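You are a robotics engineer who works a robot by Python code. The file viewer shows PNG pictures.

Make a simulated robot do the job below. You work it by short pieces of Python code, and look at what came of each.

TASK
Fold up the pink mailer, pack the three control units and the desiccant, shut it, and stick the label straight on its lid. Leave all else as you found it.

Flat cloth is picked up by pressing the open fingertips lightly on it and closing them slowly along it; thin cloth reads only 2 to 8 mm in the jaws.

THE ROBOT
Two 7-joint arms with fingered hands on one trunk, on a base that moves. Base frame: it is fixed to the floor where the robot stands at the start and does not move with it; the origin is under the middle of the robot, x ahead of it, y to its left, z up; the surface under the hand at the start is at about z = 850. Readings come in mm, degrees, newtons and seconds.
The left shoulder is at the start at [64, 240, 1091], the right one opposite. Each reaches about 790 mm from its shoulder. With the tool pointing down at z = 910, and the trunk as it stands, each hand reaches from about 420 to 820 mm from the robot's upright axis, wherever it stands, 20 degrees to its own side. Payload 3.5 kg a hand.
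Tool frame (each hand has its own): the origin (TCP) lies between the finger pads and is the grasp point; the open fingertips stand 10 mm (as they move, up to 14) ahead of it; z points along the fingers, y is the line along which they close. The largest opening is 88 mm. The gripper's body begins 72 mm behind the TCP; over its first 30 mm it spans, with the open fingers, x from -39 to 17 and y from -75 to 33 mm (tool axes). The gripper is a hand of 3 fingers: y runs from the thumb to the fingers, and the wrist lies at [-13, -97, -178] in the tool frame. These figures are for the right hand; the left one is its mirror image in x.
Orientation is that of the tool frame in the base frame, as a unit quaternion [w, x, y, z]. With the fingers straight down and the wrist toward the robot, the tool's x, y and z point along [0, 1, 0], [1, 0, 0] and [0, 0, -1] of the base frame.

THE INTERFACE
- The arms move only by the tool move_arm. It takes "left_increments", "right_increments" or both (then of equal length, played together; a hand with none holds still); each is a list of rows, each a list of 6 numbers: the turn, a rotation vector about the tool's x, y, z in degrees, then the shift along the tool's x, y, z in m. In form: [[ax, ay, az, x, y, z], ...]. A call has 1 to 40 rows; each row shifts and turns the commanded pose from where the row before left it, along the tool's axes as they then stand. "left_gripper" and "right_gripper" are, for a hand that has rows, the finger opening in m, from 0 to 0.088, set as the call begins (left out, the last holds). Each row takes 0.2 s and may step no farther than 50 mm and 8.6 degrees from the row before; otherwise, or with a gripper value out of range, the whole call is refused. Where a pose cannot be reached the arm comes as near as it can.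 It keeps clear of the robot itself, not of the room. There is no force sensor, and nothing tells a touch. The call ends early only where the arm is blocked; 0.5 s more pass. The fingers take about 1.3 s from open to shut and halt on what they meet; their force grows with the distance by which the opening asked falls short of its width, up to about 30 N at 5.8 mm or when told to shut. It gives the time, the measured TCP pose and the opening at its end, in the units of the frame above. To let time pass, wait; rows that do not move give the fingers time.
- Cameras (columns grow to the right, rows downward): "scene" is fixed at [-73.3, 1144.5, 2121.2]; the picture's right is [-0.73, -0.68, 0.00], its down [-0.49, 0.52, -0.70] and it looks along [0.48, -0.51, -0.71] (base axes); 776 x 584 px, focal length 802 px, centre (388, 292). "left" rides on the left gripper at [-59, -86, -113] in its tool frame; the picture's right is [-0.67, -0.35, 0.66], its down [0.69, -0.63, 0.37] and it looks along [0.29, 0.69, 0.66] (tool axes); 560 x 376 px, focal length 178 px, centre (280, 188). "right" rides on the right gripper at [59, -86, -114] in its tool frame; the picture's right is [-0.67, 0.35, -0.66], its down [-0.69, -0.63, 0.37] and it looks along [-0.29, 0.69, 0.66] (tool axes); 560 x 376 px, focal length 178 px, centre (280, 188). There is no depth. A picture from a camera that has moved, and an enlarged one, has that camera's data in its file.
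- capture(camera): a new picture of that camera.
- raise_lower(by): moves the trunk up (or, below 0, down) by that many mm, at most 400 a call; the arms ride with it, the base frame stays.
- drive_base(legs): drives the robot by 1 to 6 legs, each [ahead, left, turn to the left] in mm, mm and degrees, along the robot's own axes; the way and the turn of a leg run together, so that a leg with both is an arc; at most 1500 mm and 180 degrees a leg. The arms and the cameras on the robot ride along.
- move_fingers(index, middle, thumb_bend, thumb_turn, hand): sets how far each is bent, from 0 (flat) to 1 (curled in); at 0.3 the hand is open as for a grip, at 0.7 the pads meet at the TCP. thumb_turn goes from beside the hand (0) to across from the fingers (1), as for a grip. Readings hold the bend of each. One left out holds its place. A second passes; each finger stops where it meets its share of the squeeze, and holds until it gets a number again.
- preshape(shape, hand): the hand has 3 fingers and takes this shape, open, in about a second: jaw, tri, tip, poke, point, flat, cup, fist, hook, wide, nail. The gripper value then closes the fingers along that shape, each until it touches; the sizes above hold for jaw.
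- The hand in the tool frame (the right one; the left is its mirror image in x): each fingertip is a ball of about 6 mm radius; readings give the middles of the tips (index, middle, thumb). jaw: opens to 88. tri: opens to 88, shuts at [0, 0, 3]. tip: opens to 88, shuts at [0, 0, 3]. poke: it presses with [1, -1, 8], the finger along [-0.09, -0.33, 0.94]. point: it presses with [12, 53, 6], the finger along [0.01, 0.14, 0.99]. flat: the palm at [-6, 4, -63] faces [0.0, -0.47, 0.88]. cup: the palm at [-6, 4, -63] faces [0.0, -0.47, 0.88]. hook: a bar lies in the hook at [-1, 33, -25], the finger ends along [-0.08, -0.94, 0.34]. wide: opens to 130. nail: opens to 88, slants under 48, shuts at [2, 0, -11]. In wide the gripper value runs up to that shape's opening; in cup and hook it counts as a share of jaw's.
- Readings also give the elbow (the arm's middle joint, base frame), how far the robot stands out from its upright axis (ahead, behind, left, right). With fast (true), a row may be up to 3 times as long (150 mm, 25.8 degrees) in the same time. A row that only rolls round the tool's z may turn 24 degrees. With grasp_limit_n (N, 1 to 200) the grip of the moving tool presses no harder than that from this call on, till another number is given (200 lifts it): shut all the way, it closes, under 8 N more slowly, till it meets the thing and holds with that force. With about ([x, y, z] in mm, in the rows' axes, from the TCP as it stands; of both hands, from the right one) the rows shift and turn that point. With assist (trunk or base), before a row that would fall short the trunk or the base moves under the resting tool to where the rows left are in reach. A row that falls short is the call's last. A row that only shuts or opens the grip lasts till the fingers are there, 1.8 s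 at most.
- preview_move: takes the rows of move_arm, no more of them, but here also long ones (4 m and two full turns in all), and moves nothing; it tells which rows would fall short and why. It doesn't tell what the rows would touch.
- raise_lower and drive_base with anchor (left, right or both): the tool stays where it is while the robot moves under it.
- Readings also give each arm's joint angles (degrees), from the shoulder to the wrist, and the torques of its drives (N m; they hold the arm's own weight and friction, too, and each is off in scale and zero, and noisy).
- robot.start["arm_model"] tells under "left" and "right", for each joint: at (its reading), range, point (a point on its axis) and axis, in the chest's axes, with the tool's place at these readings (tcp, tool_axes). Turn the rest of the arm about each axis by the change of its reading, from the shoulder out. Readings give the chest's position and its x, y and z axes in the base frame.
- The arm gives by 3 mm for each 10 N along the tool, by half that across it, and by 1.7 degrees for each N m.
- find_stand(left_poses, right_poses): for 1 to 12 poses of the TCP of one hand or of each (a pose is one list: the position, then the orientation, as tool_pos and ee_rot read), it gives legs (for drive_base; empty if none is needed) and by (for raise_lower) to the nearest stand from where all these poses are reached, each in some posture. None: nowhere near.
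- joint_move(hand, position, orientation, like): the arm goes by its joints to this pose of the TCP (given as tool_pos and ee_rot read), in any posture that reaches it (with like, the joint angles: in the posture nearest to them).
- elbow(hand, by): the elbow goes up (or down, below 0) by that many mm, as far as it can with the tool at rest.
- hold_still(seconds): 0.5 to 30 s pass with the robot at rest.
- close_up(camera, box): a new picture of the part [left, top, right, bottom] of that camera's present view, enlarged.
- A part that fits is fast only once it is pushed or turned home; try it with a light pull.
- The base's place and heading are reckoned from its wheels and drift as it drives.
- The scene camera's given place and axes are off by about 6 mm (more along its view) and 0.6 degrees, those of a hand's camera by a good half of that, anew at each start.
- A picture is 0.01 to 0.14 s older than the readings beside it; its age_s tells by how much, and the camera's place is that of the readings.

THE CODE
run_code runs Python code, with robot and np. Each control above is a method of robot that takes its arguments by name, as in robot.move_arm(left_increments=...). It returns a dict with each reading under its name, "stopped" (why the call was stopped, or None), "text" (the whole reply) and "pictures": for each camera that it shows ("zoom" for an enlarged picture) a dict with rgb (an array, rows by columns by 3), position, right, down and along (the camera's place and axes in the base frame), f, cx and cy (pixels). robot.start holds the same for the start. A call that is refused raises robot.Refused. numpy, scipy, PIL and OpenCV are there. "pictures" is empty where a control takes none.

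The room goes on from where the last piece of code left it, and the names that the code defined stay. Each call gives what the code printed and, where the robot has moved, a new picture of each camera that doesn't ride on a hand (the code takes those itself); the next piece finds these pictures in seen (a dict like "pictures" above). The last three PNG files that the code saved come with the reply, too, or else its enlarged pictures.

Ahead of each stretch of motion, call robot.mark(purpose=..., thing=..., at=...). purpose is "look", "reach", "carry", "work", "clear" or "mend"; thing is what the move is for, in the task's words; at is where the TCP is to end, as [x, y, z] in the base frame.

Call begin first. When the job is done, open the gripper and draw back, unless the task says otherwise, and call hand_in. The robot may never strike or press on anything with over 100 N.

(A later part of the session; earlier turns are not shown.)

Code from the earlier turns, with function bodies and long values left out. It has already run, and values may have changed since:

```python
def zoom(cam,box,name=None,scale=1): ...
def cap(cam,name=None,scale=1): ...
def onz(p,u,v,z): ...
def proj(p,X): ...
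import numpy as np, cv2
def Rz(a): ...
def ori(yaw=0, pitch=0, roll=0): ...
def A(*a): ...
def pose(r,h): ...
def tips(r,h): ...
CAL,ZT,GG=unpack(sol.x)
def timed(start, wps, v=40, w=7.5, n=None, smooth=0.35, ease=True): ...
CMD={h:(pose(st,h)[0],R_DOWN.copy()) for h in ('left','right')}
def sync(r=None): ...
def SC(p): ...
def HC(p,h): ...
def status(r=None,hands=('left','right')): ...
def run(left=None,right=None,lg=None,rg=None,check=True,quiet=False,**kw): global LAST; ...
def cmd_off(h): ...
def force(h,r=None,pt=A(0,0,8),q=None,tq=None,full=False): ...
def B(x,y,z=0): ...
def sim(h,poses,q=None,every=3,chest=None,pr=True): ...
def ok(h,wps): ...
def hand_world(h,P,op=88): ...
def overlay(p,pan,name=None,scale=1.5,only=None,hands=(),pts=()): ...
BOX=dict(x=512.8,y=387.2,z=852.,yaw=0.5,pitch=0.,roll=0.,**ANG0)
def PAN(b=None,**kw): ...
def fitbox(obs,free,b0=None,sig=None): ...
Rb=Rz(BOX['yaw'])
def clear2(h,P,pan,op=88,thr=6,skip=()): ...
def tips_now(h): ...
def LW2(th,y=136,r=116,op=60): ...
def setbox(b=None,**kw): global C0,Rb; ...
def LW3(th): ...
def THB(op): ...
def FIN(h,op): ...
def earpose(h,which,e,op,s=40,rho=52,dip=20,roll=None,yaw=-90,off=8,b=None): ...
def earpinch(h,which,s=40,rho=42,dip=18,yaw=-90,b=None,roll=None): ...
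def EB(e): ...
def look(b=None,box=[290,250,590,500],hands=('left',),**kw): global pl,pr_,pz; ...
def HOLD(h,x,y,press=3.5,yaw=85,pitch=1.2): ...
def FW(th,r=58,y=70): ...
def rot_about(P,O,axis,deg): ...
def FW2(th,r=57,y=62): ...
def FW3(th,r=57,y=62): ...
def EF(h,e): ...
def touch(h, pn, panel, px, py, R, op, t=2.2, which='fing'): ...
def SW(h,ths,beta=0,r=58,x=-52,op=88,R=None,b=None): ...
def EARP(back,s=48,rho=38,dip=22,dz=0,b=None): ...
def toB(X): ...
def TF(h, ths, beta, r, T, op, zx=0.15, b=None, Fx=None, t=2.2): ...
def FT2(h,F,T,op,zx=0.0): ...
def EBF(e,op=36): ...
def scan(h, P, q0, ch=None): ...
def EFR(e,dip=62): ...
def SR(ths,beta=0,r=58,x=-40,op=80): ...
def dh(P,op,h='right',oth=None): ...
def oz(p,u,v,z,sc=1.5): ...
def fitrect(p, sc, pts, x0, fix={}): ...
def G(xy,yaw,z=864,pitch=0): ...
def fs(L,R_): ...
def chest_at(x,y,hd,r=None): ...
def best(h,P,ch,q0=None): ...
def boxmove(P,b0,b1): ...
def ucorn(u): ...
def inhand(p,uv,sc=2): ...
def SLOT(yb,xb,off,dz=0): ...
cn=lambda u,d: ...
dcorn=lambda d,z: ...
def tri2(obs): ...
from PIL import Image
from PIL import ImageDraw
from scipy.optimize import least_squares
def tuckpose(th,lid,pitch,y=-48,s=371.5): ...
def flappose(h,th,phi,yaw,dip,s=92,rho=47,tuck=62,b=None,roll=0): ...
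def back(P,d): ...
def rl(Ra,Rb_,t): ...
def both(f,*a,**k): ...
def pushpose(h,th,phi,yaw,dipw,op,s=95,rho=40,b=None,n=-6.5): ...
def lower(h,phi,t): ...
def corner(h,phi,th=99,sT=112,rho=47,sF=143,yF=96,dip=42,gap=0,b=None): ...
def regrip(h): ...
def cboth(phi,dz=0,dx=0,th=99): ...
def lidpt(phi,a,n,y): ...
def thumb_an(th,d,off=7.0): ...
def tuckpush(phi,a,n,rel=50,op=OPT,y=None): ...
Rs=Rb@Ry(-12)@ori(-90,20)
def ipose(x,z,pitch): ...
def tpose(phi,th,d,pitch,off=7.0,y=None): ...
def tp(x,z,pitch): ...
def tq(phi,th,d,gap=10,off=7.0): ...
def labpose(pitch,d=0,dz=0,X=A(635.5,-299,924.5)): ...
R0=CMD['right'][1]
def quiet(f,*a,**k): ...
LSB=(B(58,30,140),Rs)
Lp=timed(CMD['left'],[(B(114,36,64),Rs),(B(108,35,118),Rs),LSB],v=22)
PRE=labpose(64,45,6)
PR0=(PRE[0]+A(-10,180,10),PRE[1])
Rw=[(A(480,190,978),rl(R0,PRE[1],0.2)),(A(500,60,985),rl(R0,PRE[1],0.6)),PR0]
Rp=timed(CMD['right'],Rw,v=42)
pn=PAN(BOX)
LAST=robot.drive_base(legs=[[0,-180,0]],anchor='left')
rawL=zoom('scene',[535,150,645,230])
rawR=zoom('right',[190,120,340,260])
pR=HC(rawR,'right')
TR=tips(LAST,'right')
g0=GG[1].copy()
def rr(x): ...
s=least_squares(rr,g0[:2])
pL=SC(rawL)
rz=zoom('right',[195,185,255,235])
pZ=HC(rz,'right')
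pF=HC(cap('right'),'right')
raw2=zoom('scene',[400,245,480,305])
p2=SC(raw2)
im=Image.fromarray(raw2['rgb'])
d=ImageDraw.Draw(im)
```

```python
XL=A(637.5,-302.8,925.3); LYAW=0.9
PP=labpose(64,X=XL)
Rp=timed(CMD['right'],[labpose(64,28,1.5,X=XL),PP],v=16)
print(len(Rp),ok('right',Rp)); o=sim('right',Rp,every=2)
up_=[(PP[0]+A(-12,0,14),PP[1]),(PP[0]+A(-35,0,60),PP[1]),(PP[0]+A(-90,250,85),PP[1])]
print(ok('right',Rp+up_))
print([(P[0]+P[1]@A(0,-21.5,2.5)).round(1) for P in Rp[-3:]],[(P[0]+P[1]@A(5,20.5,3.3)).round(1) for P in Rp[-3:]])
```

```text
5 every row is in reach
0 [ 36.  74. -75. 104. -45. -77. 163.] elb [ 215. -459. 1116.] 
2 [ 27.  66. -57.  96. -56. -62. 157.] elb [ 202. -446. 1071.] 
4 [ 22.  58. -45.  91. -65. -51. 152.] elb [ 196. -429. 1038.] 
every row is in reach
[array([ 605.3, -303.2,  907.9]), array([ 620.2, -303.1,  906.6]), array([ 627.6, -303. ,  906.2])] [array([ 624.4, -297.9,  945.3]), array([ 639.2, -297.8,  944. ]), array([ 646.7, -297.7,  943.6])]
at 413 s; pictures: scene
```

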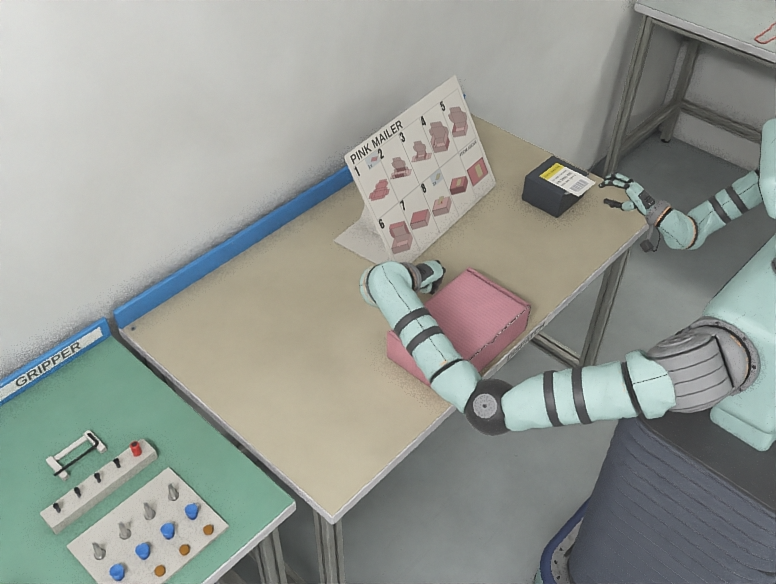

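```python
XL=A(639,-302.8,925.3); PP=labpose(64,X=XL)
Rp=timed(CMD['right'],[labpose(64,28,1.5,X=XL),PP],v=16)
robot.mark(purpose='reach',thing='label',at=[float(v) for v in PP[0]])
run(right=Rp)
print(tips(LAST,'right').round(1),force('right'))
Image.fromarray(zoom('scene',[535,150,625,220])['rgb']).resize((1164,876),Image.LANCZOS).save('t.png')
Image.fromarray(zoom('right',[190,140,340,260])['rgb']).resize((1120,752),Image.LANCZOS).save('r.png')
```

```text
t 415.5 rows 5
left pos [625.8 267.7 993.7] err [-0.4  1.2 -0.4] rot [-0. -0. -0.] open 0.0 q [ 50.  44. -18.  69. 134. -96. -51.] elb [ 323.  458. 1078.]
right pos [ 637.5 -302.5  927.2] err [1.2 0.3 0.6] rot [0.1 0.1 0.3] open 28.9 q [ 44.  68. -80.  92. -45. -73. 167.] elb [ 252. -438. 1110.]
[[ 649.4 -297.4  945.6]
 [ 650.1 -311.1  944.5]
 [ 630.9 -302.7  907.6]] [ 1.   0.3 -0.8]
at 416 s; pictures: scene, t.png, r.png
```

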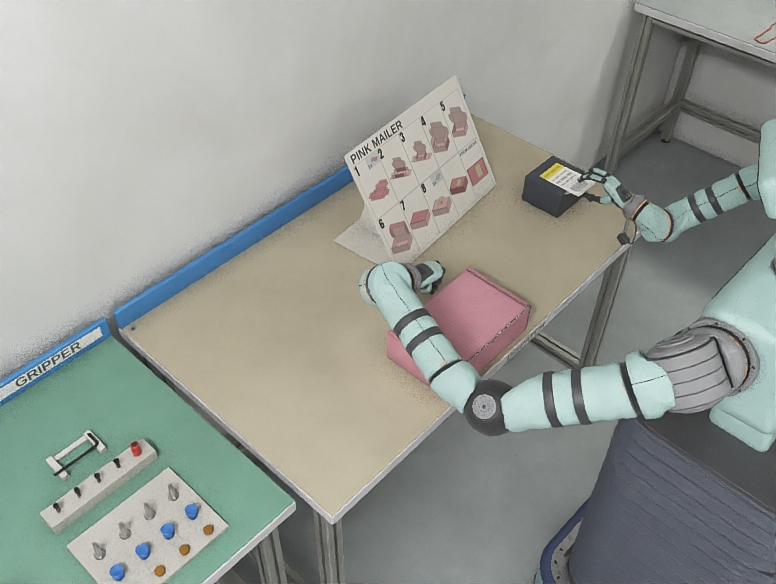

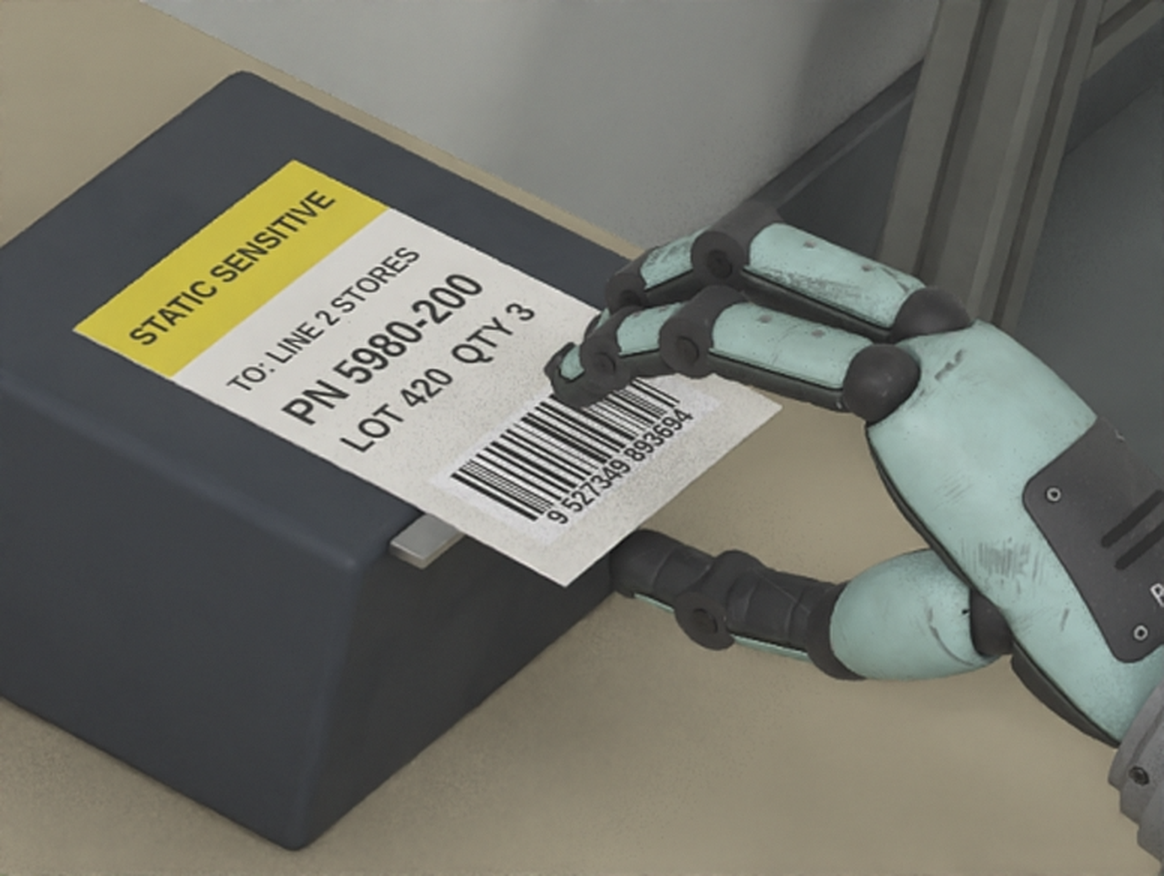

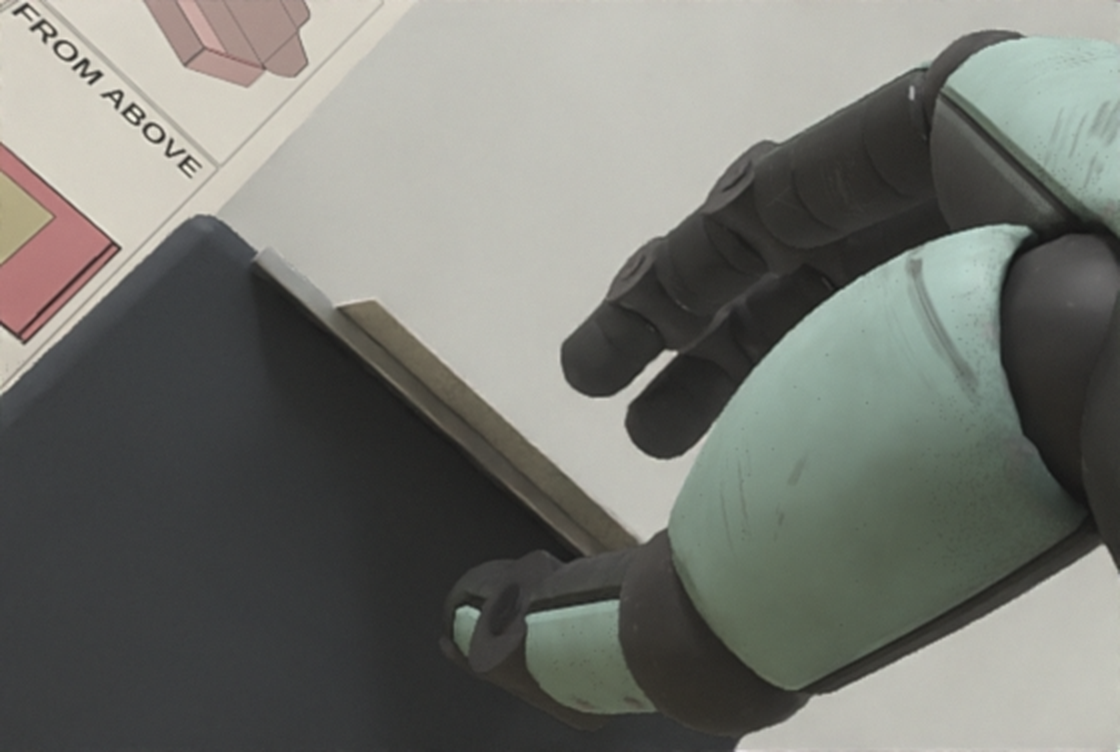

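```python
run(right=[CMD['right']],rg=0,grasp_limit_n=12)
print(LAST['right_fingertips'],tips(LAST,'right').round(1),force('right'))
Image.fromarray(zoom('scene',[535,150,625,220])['rgb']).resize((1164,876),Image.LANCZOS).save('t.png')
Image.fromarray(zoom('right',[190,140,340,260])['rgb']).resize((1120,752),Image.LANCZOS).save('r.png')
```

```text
t 417.0 rows 1
left pos [625.9 268.  993.6] err [-0.3  1.5 -0.5] rot [-0. -0. -0.] open 0.0 q [ 50.  44. -18.  69. 134. -96. -51.] elb [ 323.  458. 1078.]
right pos [ 635.9 -301.   927.4] err [-0.4  1.8  0.8] rot [-0.1 -0.1  0.1] open 0.5 q [ 44.  68. -80.  92. -45. -73. 167.] elb [ 252. -438. 1110.]
[[4.3, 4.3, 3.6], [-9.4, 4.5, 3.6], [-0.3, -5.7, 1.5]] [[ 640.9 -296.6  929.7]
 [ 641.3 -310.3  929.9]
 [ 634.8 -301.3  921.6]] [ 1.4 -0.3  2.6]
at 417 s; pictures: scene, t.png, r.png
```

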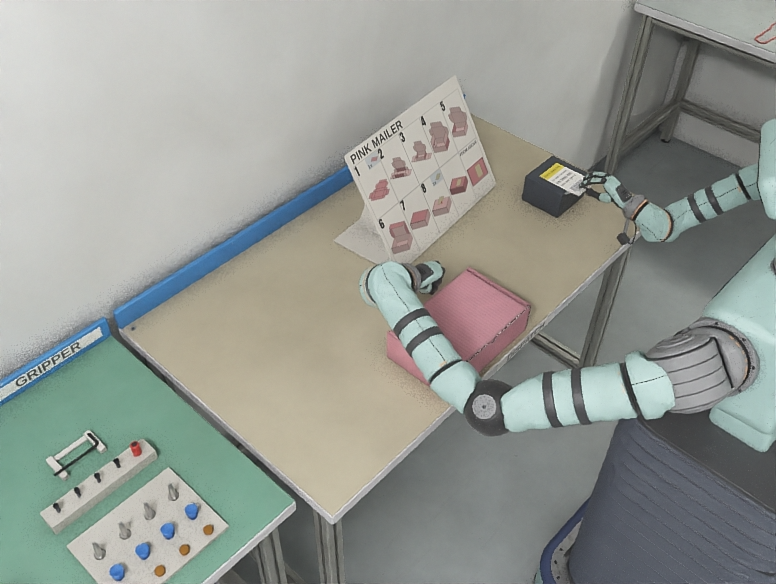

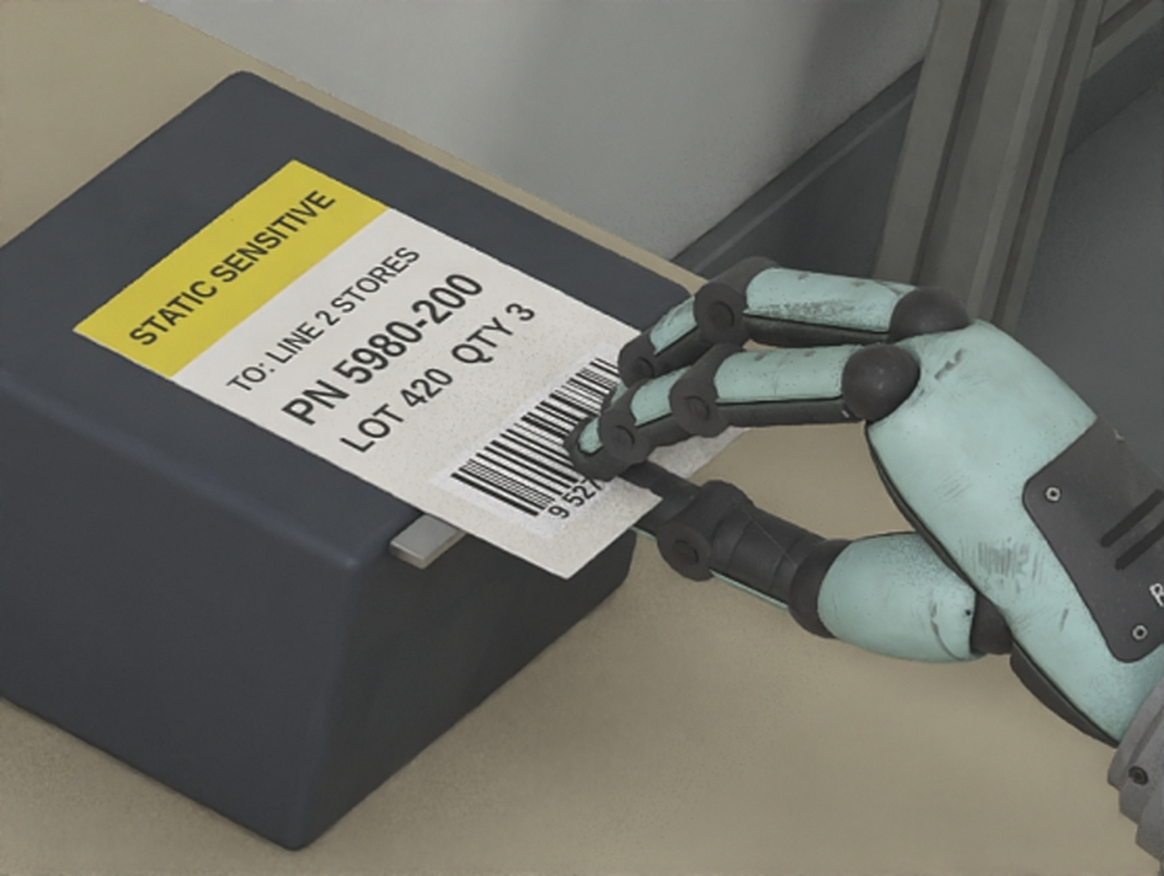

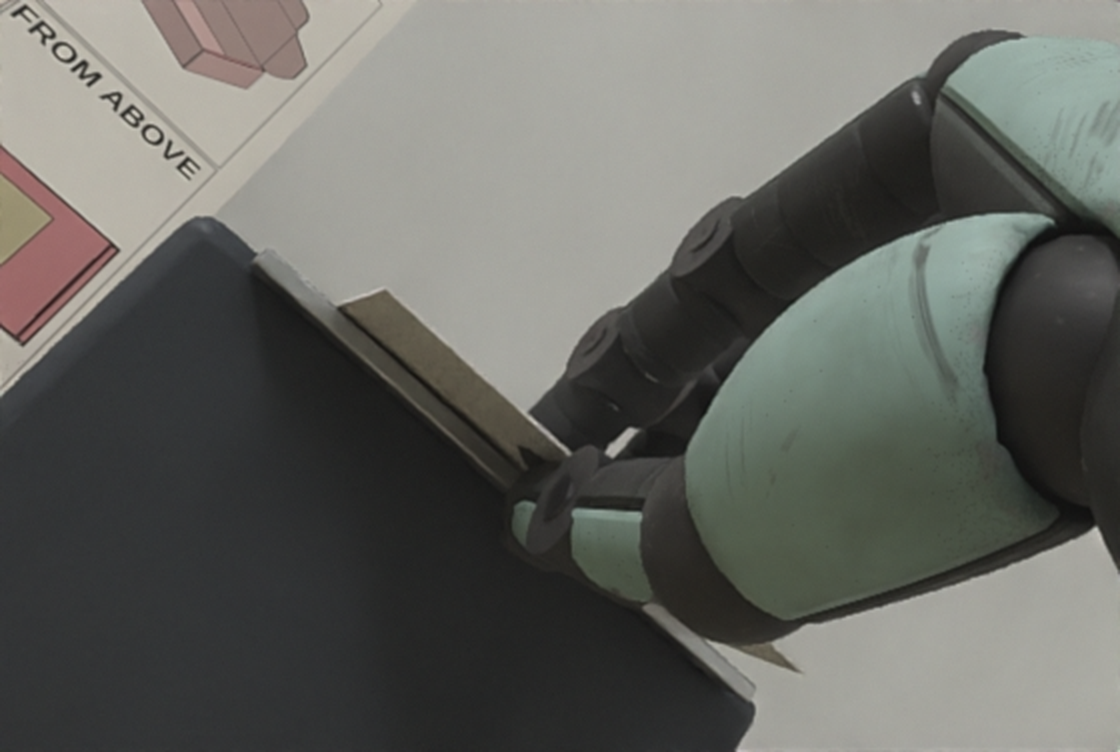

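```python
P0=CMD['right']
Rp=[(P0[0]+A(0.5,0,4),P0[1]),(P0[0]+A(2,0,11),P0[1]),(P0[0]+A(4,0,18),P0[1]),(P0[0]+A(6,0,25),P0[1])]
robot.mark(purpose='work',thing='label',at=[float(v) for v in P0[0]+A(14,0,60)])
run(right=Rp)
print(LAST['right_fingertips'],force('right'))
Image.fromarray(zoom('scene',[525,140,625,220])['rgb']).resize((1164,876),Image.LANCZOS).save('t.png')
Image.fromarray(zoom('right',[170,140,340,280])['rgb']).resize((1120,752),Image.LANCZOS).save('r.png')
```

```text
t 418.3 rows 4
left pos [625.9 267.7 993.6] err [-0.3  1.2 -0.5] rot [ 0.   0.1 -0. ] open 0.0 q [ 50.  44. -18.  69. 134. -96. -51.] elb [ 324.  459. 1075.]
right pos [ 641.6 -302.8  951.8] err [-0.7  0.   0.2] rot [-0.1 -0.1  0.1] open 0.2 q [ 46.  71. -78.  95. -43. -71. 164.] elb [ 250. -444. 1124.]
[[3.9, 3.6, 3.5], [-8.0, 3.0, 3.1], [-0.3, -4.1, 1.1]] [-0.2  0.4 -0.5]
at 418 s; pictures: scene, t.png, r.png
```

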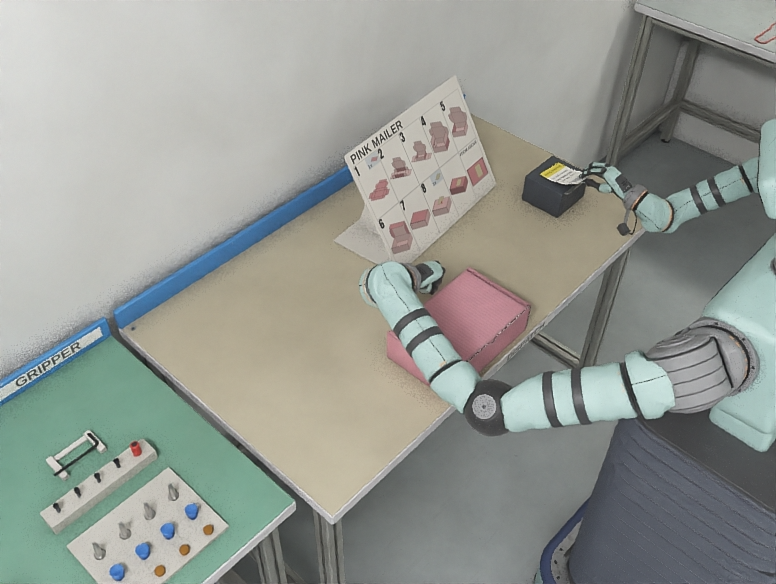

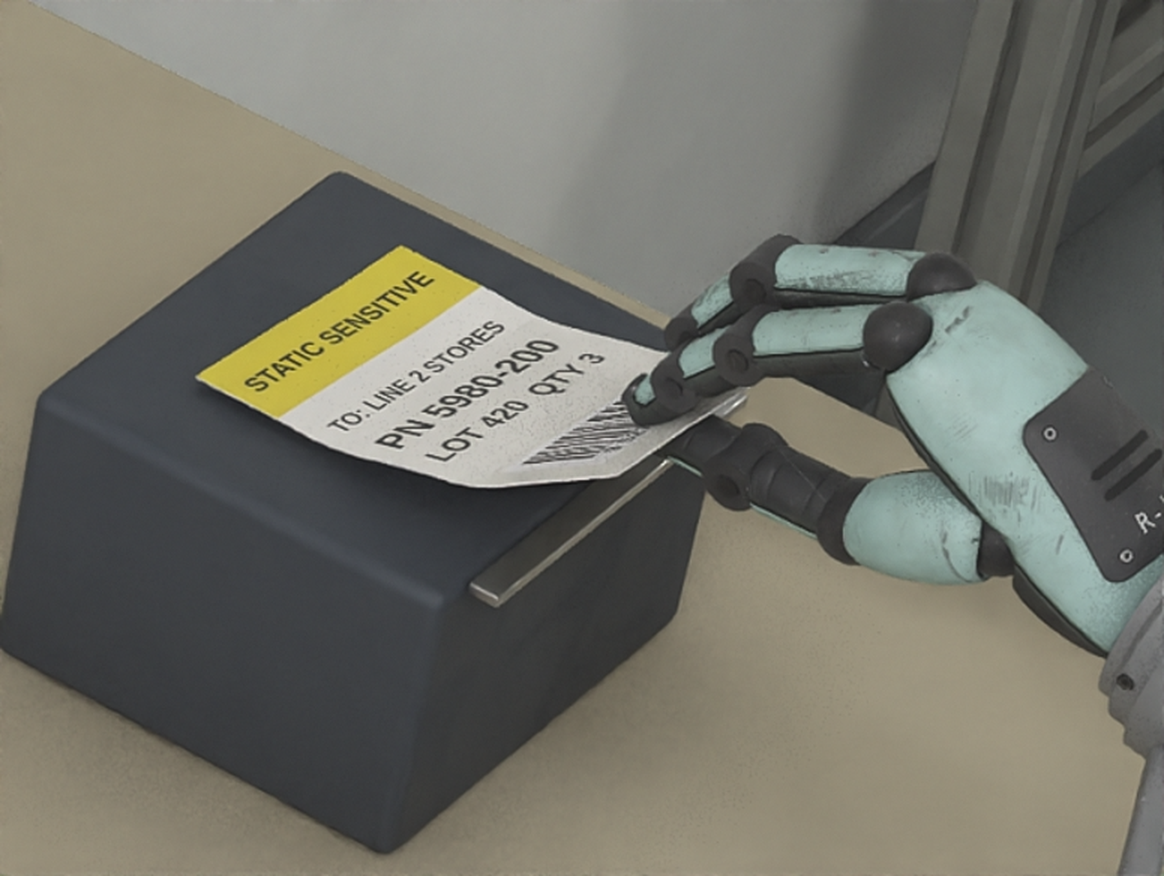

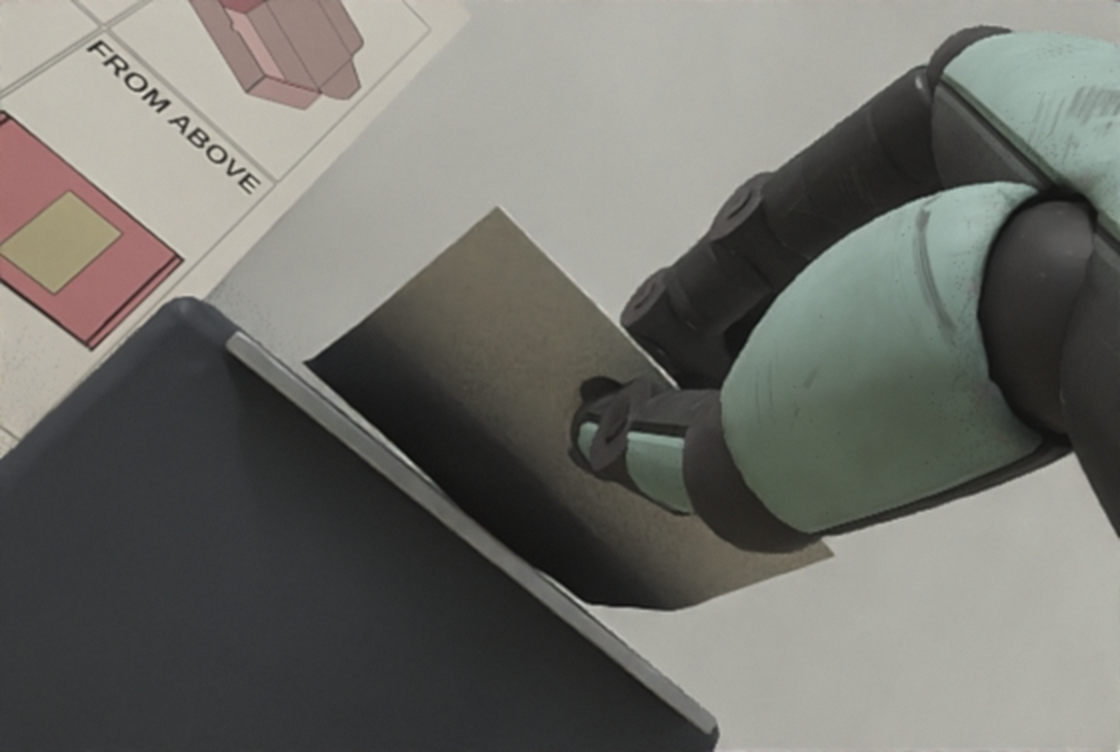

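```python
P0=CMD['right']
Rp=timed(P0,[(P0[0]+A(5,0,30),ori(LYAW,67)),(P0[0]+A(0,6,62),ori(LYAW,73)),(P0[0]+A(-25,60,85),ori(LYAW,80))],v=20)
print(len(Rp),ok('right',Rp)); o=sim('right',Rp,every=2)
robot.mark(purpose='carry',thing='label',at=[float(v) for v in B(-45,-19,100)])
run(right=Rp)
print(LAST['right_fingertips'],force('right'))
rawL=zoom('scene',[505,130,625,230]); pL=SC(rawL); Image.fromarray(rawL['rgb']).resize((1164,876),Image.LANCZOS).save('t.png')
rawR=zoom('right',[170,140,340,280]); pR=HC(rawR,'right'); Image.fromarray(rawR['rgb']).resize((1120,752),Image.LANCZOS).save('r.png')
Image.fromarray(cap('left')['rgb']).resize((1120,752),Image.LANCZOS).save('l.png')
```

```text
8 every row is in reach
0 [ 40.  70. -69.  95. -47. -66. 160.] elb [ 238. -445. 1107.] 
2 [ 30.  67. -52.  98. -54. -60. 153.] elb [ 216. -446. 1082.] 
4 [ 24.  61. -40. 101. -61. -57. 148.] elb [ 200. -437. 1051.] 
6 [ 20.  55. -35. 105. -65. -57. 142.] elb [ 191. -421. 1023.] 
7 [ 19.  53. -33. 106. -68. -56. 140.] elb [ 188. -415. 1012.] 
t 420.4 rows 8
left pos [625.8 267.9 993.7] err [-0.4  1.4 -0.4] rot [-0. -0. -0.] open 0.0 q [ 50.  44. -19.  69. 133. -96. -51.] elb [ 323.  459. 1074.]
right pos [ 617.3 -242.2 1037. ] err [-0.   0.6  0.4] rot [-0.1 -0.   0.1] open 0.2 q [ 43.  69. -71. 107. -44. -86. 158.] elb [ 245. -439. 1115.]
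[[3.9, 3.6, 3.5], [-8.0, 3.0, 3.1], [-0.3, -4.1, 1.1]] [-0.4  0.2 -0.4]
at 420 s; pictures: scene, t.png, r.png, l.png
```

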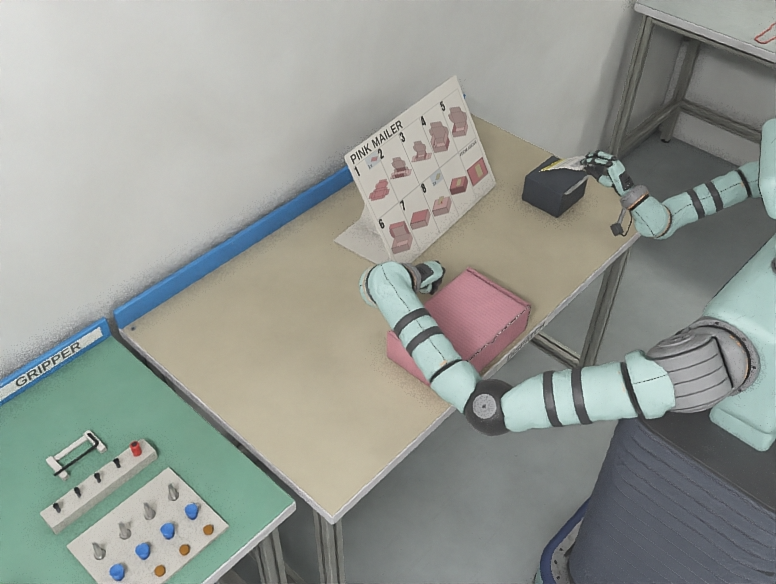

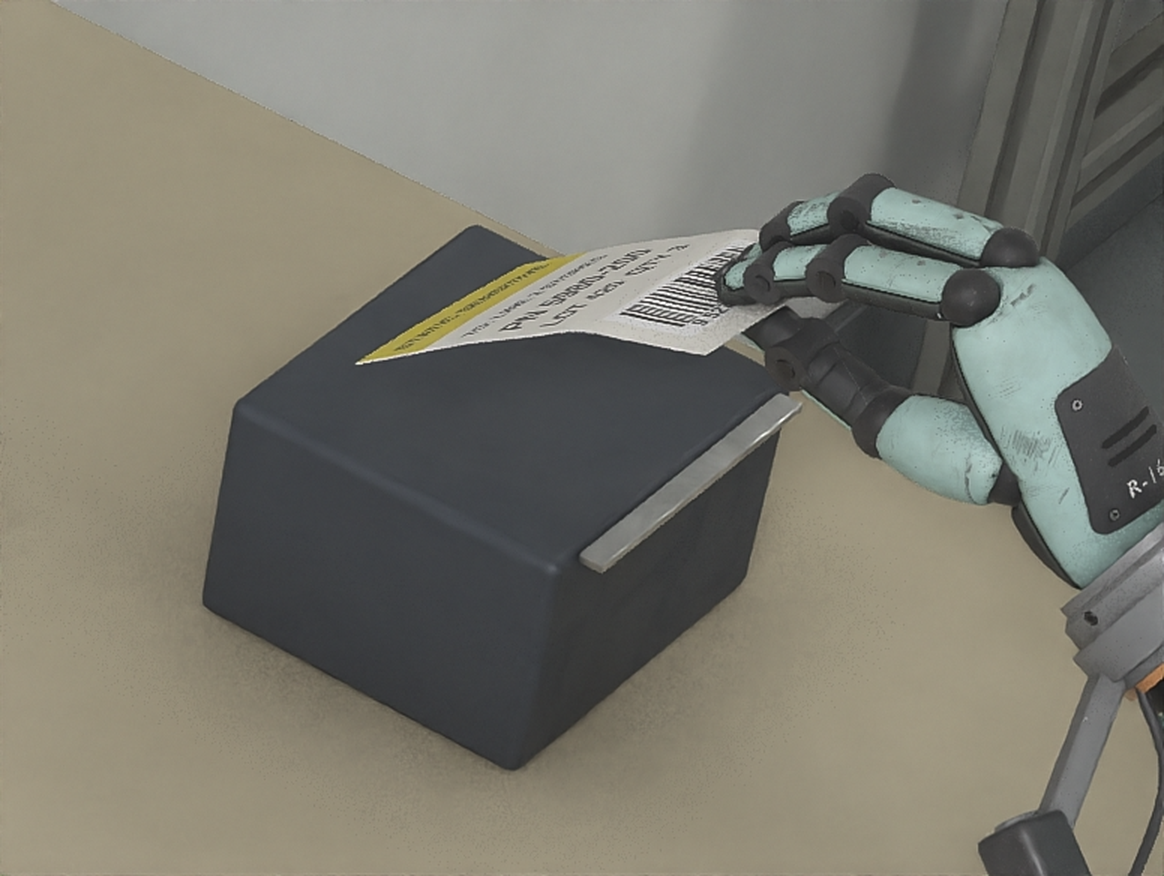

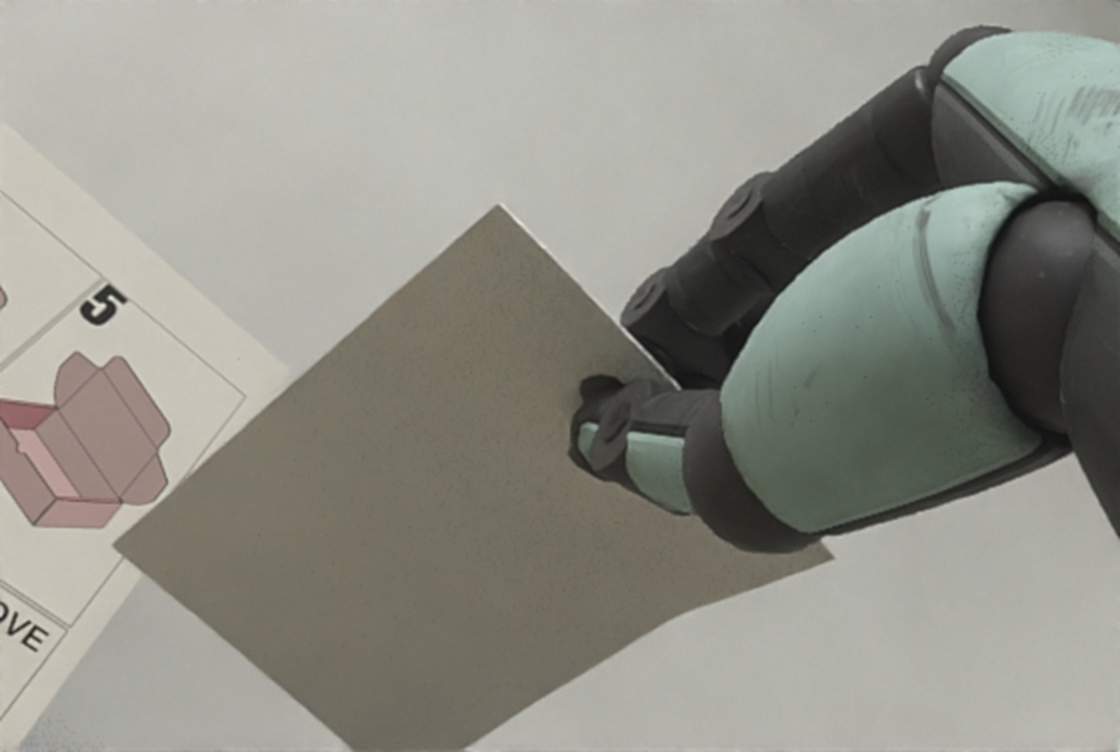

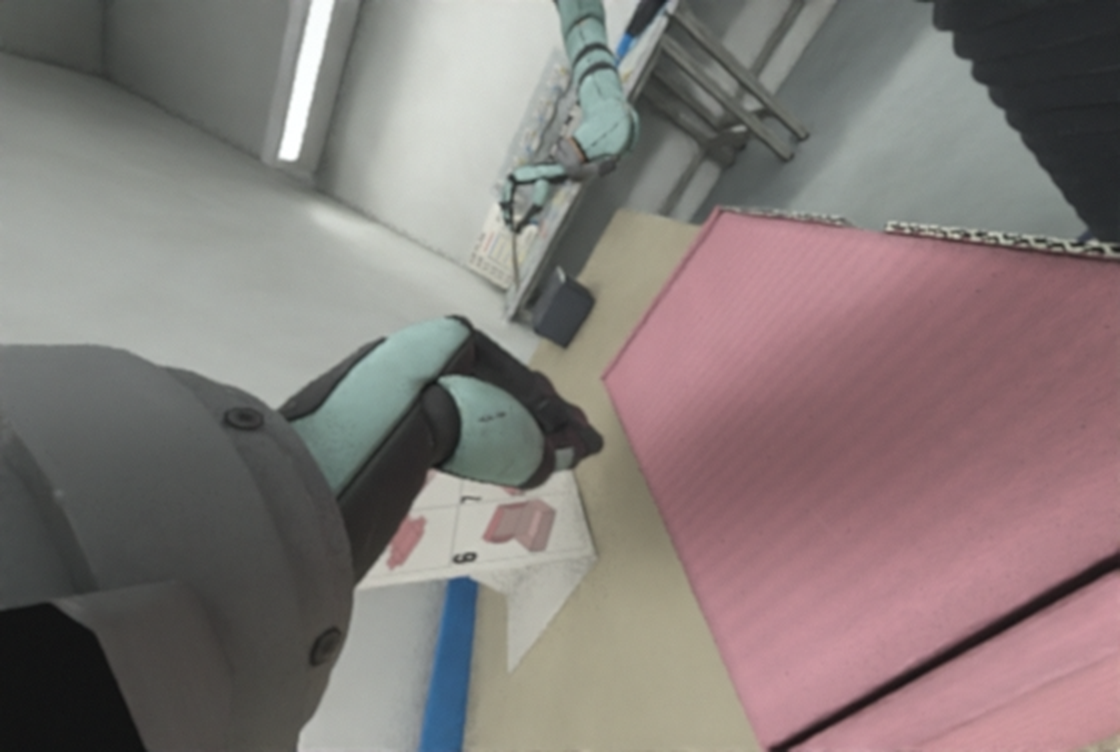

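```python
rawR2=zoom('right',[170,170,340,310]); pR2=HC(rawR2,'right'); Image.fromarray(rawR2['rgb']).resize((1120,752),Image.LANCZOS).save('r.png')
Pn=pose(LAST,'right')
for nm,o in(('nearL',[(pL,1.5,706,354),(pR,2,499,205)]),('farL',[(pL,1.5,356,364),(pR,2,113,545)]),('bendL',[(pL,1.5,580,332),(pR,2,378,298)])):
    X,res=tri2(o); print(nm,X.round(1),res.round(1),'rel',(Rz(-LYAW)@(X-Pn[0])).round(1),'tool',(Pn[1].T@(X-Pn[0])).round(1))
pz=SC(zoom('scene',[380,250,550,410])); pl=HC(cap('left'),'left')
overlay(pz,PAN(BOX),'o0.png',1.5,only=['lid','front','back','tL','tR']); overlay(pl,PAN(BOX),'l.png',2.2,only=['lid','front','back','tL','tR'])
```

```text
nearL [ 608.4 -205.8 1043.3] [-0.4  0.3  0.4 -0. ] rel [-8.4 36.6  6.3] tool [36.6  4.8 -9.2]
farL [ 706.3 -203.5  988.9] [-0.4  0.7  0.6 -0.1] rel [ 89.6  37.3 -48.1] tool [ 37.2 -31.7  96.7]
bendL [ 642.7 -203.8 1034. ] [ 0.5 -0.4 -0.6  0. ] rel [26. 38. -3.] tool [38.   1.7 26.3]
at 420 s; pictures: r.png, o0.png, l.png
```

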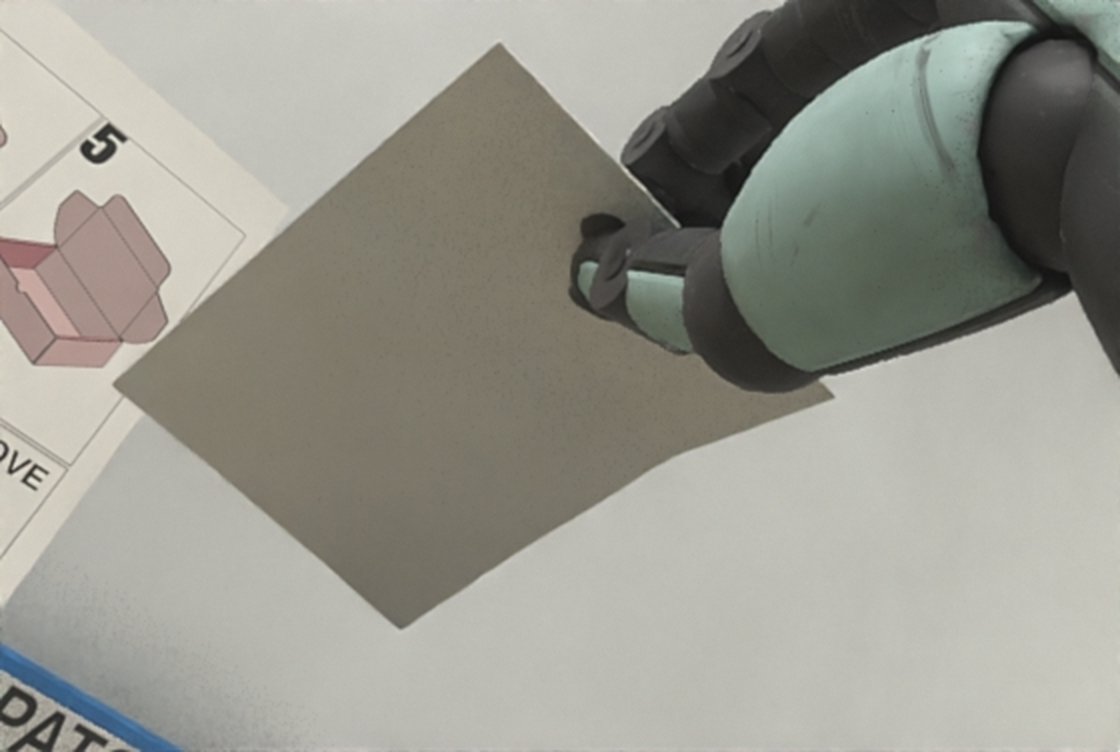

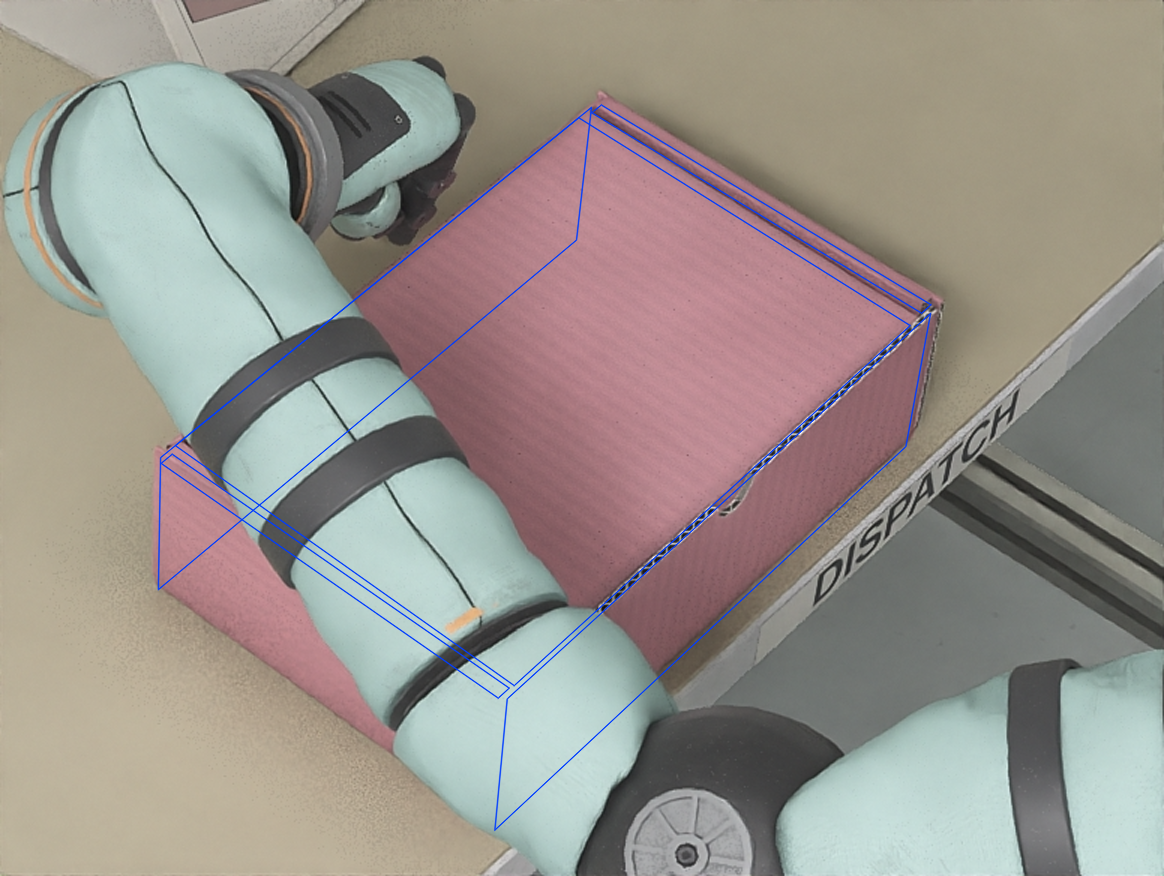

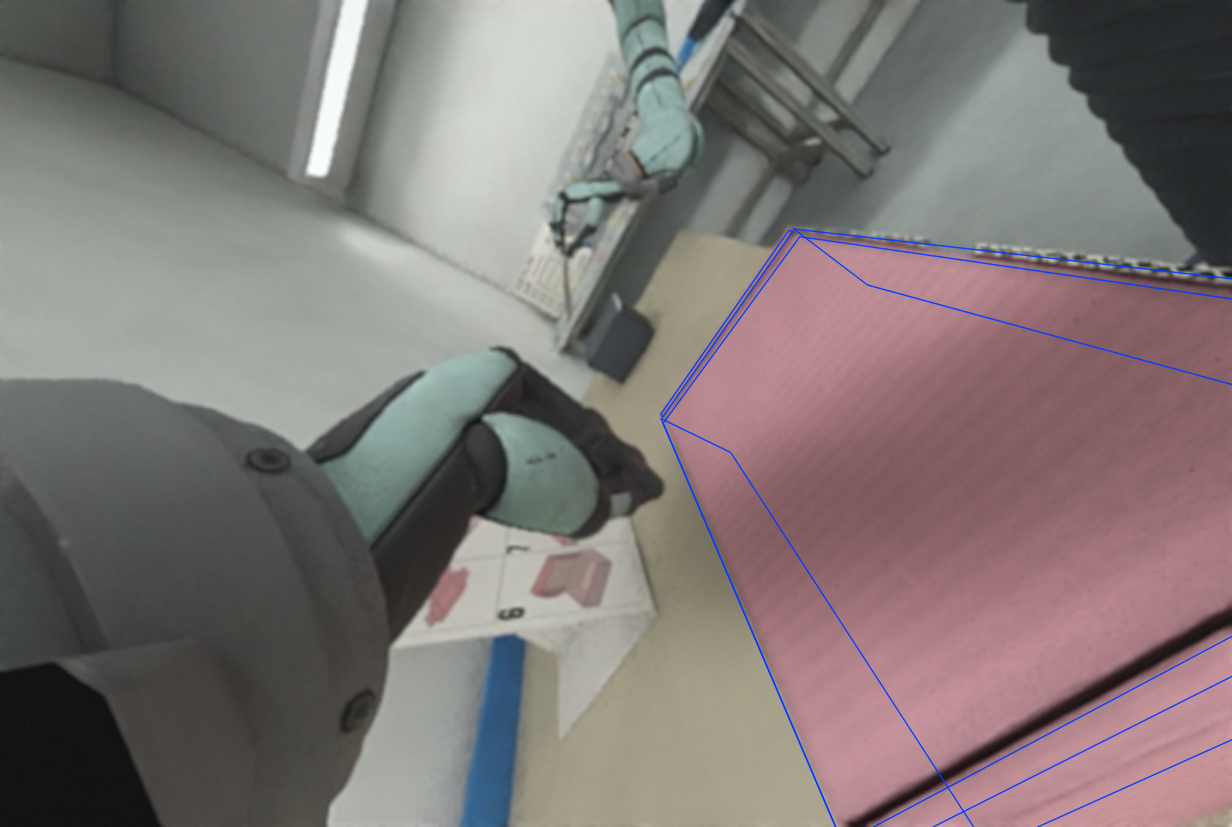

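```python
obs=[(pz,1.5,[('front',-156.5,-125.3,935,305),('back',156.5,125.3,165,449),('back',156.5,-125.3,598,100),('front',-81.7,-125.3,914,436)]),
(pl,2.2,[('front',-156.5,-125.3,795,229),('back',156.5,-125.3,664,416)])]
b=fitbox(obs,['x','y','yaw'],b0=BOX); setbox(b)
HOV=(B(-33.6,-18.6,75.5+48+14),Rb@ori(0,80))
Rw=[(A(560,-90,1040),ori(1,80)),(A(538,100,1030),HOV[1]),(HOV[0]+A(0,-20,16),HOV[1]),HOV]
Rp=timed(CMD['right'],Rw,v=36); print(len(Rp),ok('right',Rp+[(B(-45,-18.6,94.5),Rb@ori(0,70))]))
oth=hand_world('left',pose(LAST,'left'),0); pn=PAN(BOX)
print([(clear2('right',P,pn,0,25),dh(P,0,'right',oth)) for P in Rp]); o=sim('right',Rp,every=4)
robot.mark(purpose='carry',thing='label',at=[float(v) for v in B(-45,-18.6,94.5)])
run(right=Rp)
```

```text
{'x': 571.2, 'y': 233.0, 'yaw': 0.9} res [ 0.5  1.   0.5 -0.1  0.2  0.5 -1.   1.9 -3.3 -0.1 -3.5  0. ]
15 every row is in reach
[([], 411), ([], 387), ([], 364), ([], 342), ([], 321), ([], 292), ([], 261), ([], 229), ([], 199), ([], 170), ([], 142), ([], 114), ([], 89), ([], 71), ([], 69)]
0 [ 40.  66. -67. 108. -46. -85. 154.] elb [ 246. -436. 1096.] 
4 [ 38.  48. -66. 117. -44. -92. 132.] elb [ 268. -377. 1028.] 
8 [ 39.  23. -68. 106. -49. -94. 119.] elb [ 287. -260.  968.] 
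12 [ 42.  -3. -68.  80. -57. -93. 121.] elb [ 276. -125.  958.] 
14 [ 44. -12. -69.  63. -58. -96. 129.] elb [269. -75. 972.] 
t 424.5 rows 15
left pos [625.5 267.5 993.3] err [-0.7  1.  -0.8] rot [-0. -0. -0.] open 0.0 q [ 50.  44. -19.  69. 133. -96. -51.] elb [ 326.  457. 1073.]
right pos [539.  213.9 989.9] err [1.1 0.  0.4] rot [-0.2  0.   0.2] open 0.2 q [  56.   -9.  -82.   64.  -33. -112.  138.] elb [ 308.  -80. 1006.]
at 425 s; pictures: scene
```

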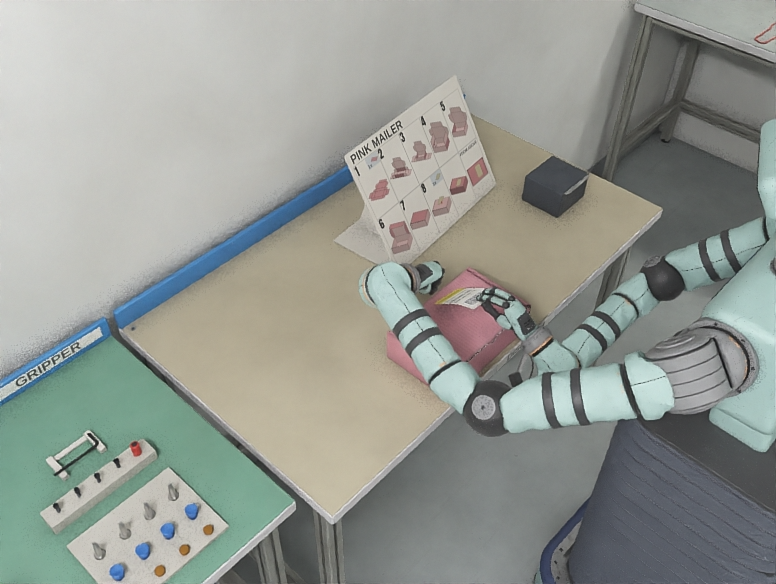

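```python
rawS=zoom('scene',[415,255,540,349]); pS=SC(rawS); im=Image.fromarray(rawS['rgb']).resize((1552,1168),Image.LANCZOS); im.save('t.png')
rawl=zoom('left',[290,70,470,230]); pl=HC(rawl,'left'); Image.fromarray(rawl['rgb']).resize((1400,940),Image.LANCZOS).save('l.png')
rawr=zoom('right',[150,140,370,330]); pr_=HC(rawr,'right'); Image.fromarray(rawr['rgb']).resize((1120,752),Image.LANCZOS).save('r.png')
Pn=pose(LAST,'right'); print(toB(Pn[0]).round(1))
for nm,t in(('nearL',A(36.6,4.8,-9.2)),('nearR',A(-39.2,4.8,-9.2)),('farL',A(37.2,-31.7,96.7)),('farR',A(-38.6,-31.7,96.7))):
    X=Pn[0]+Pn[1]@t; print(nm,toB(X).round(1),(proj(pS,X)*2).round(),(proj(pl,X)*2.5).round(),(proj(pr_,X)*2).round())
```

```text
[-32.5 -18.6 137.9]
nearL [-40.8  18.  144.1] [732. 689.] [529. 265.] [506. 150.]
nearR [-40.6 -57.8 144.4] [1028.  434.] [350. 221.] [751. 385.]
farL [57.1 18.8 89.7] [231. 618.] [397. 934.] [220. 399.]
farR [ 57.4 -57.   90. ] [524. 377.] [290. 725.] [441. 556.]
at 425 s; pictures: t.png, l.png, r.png
```

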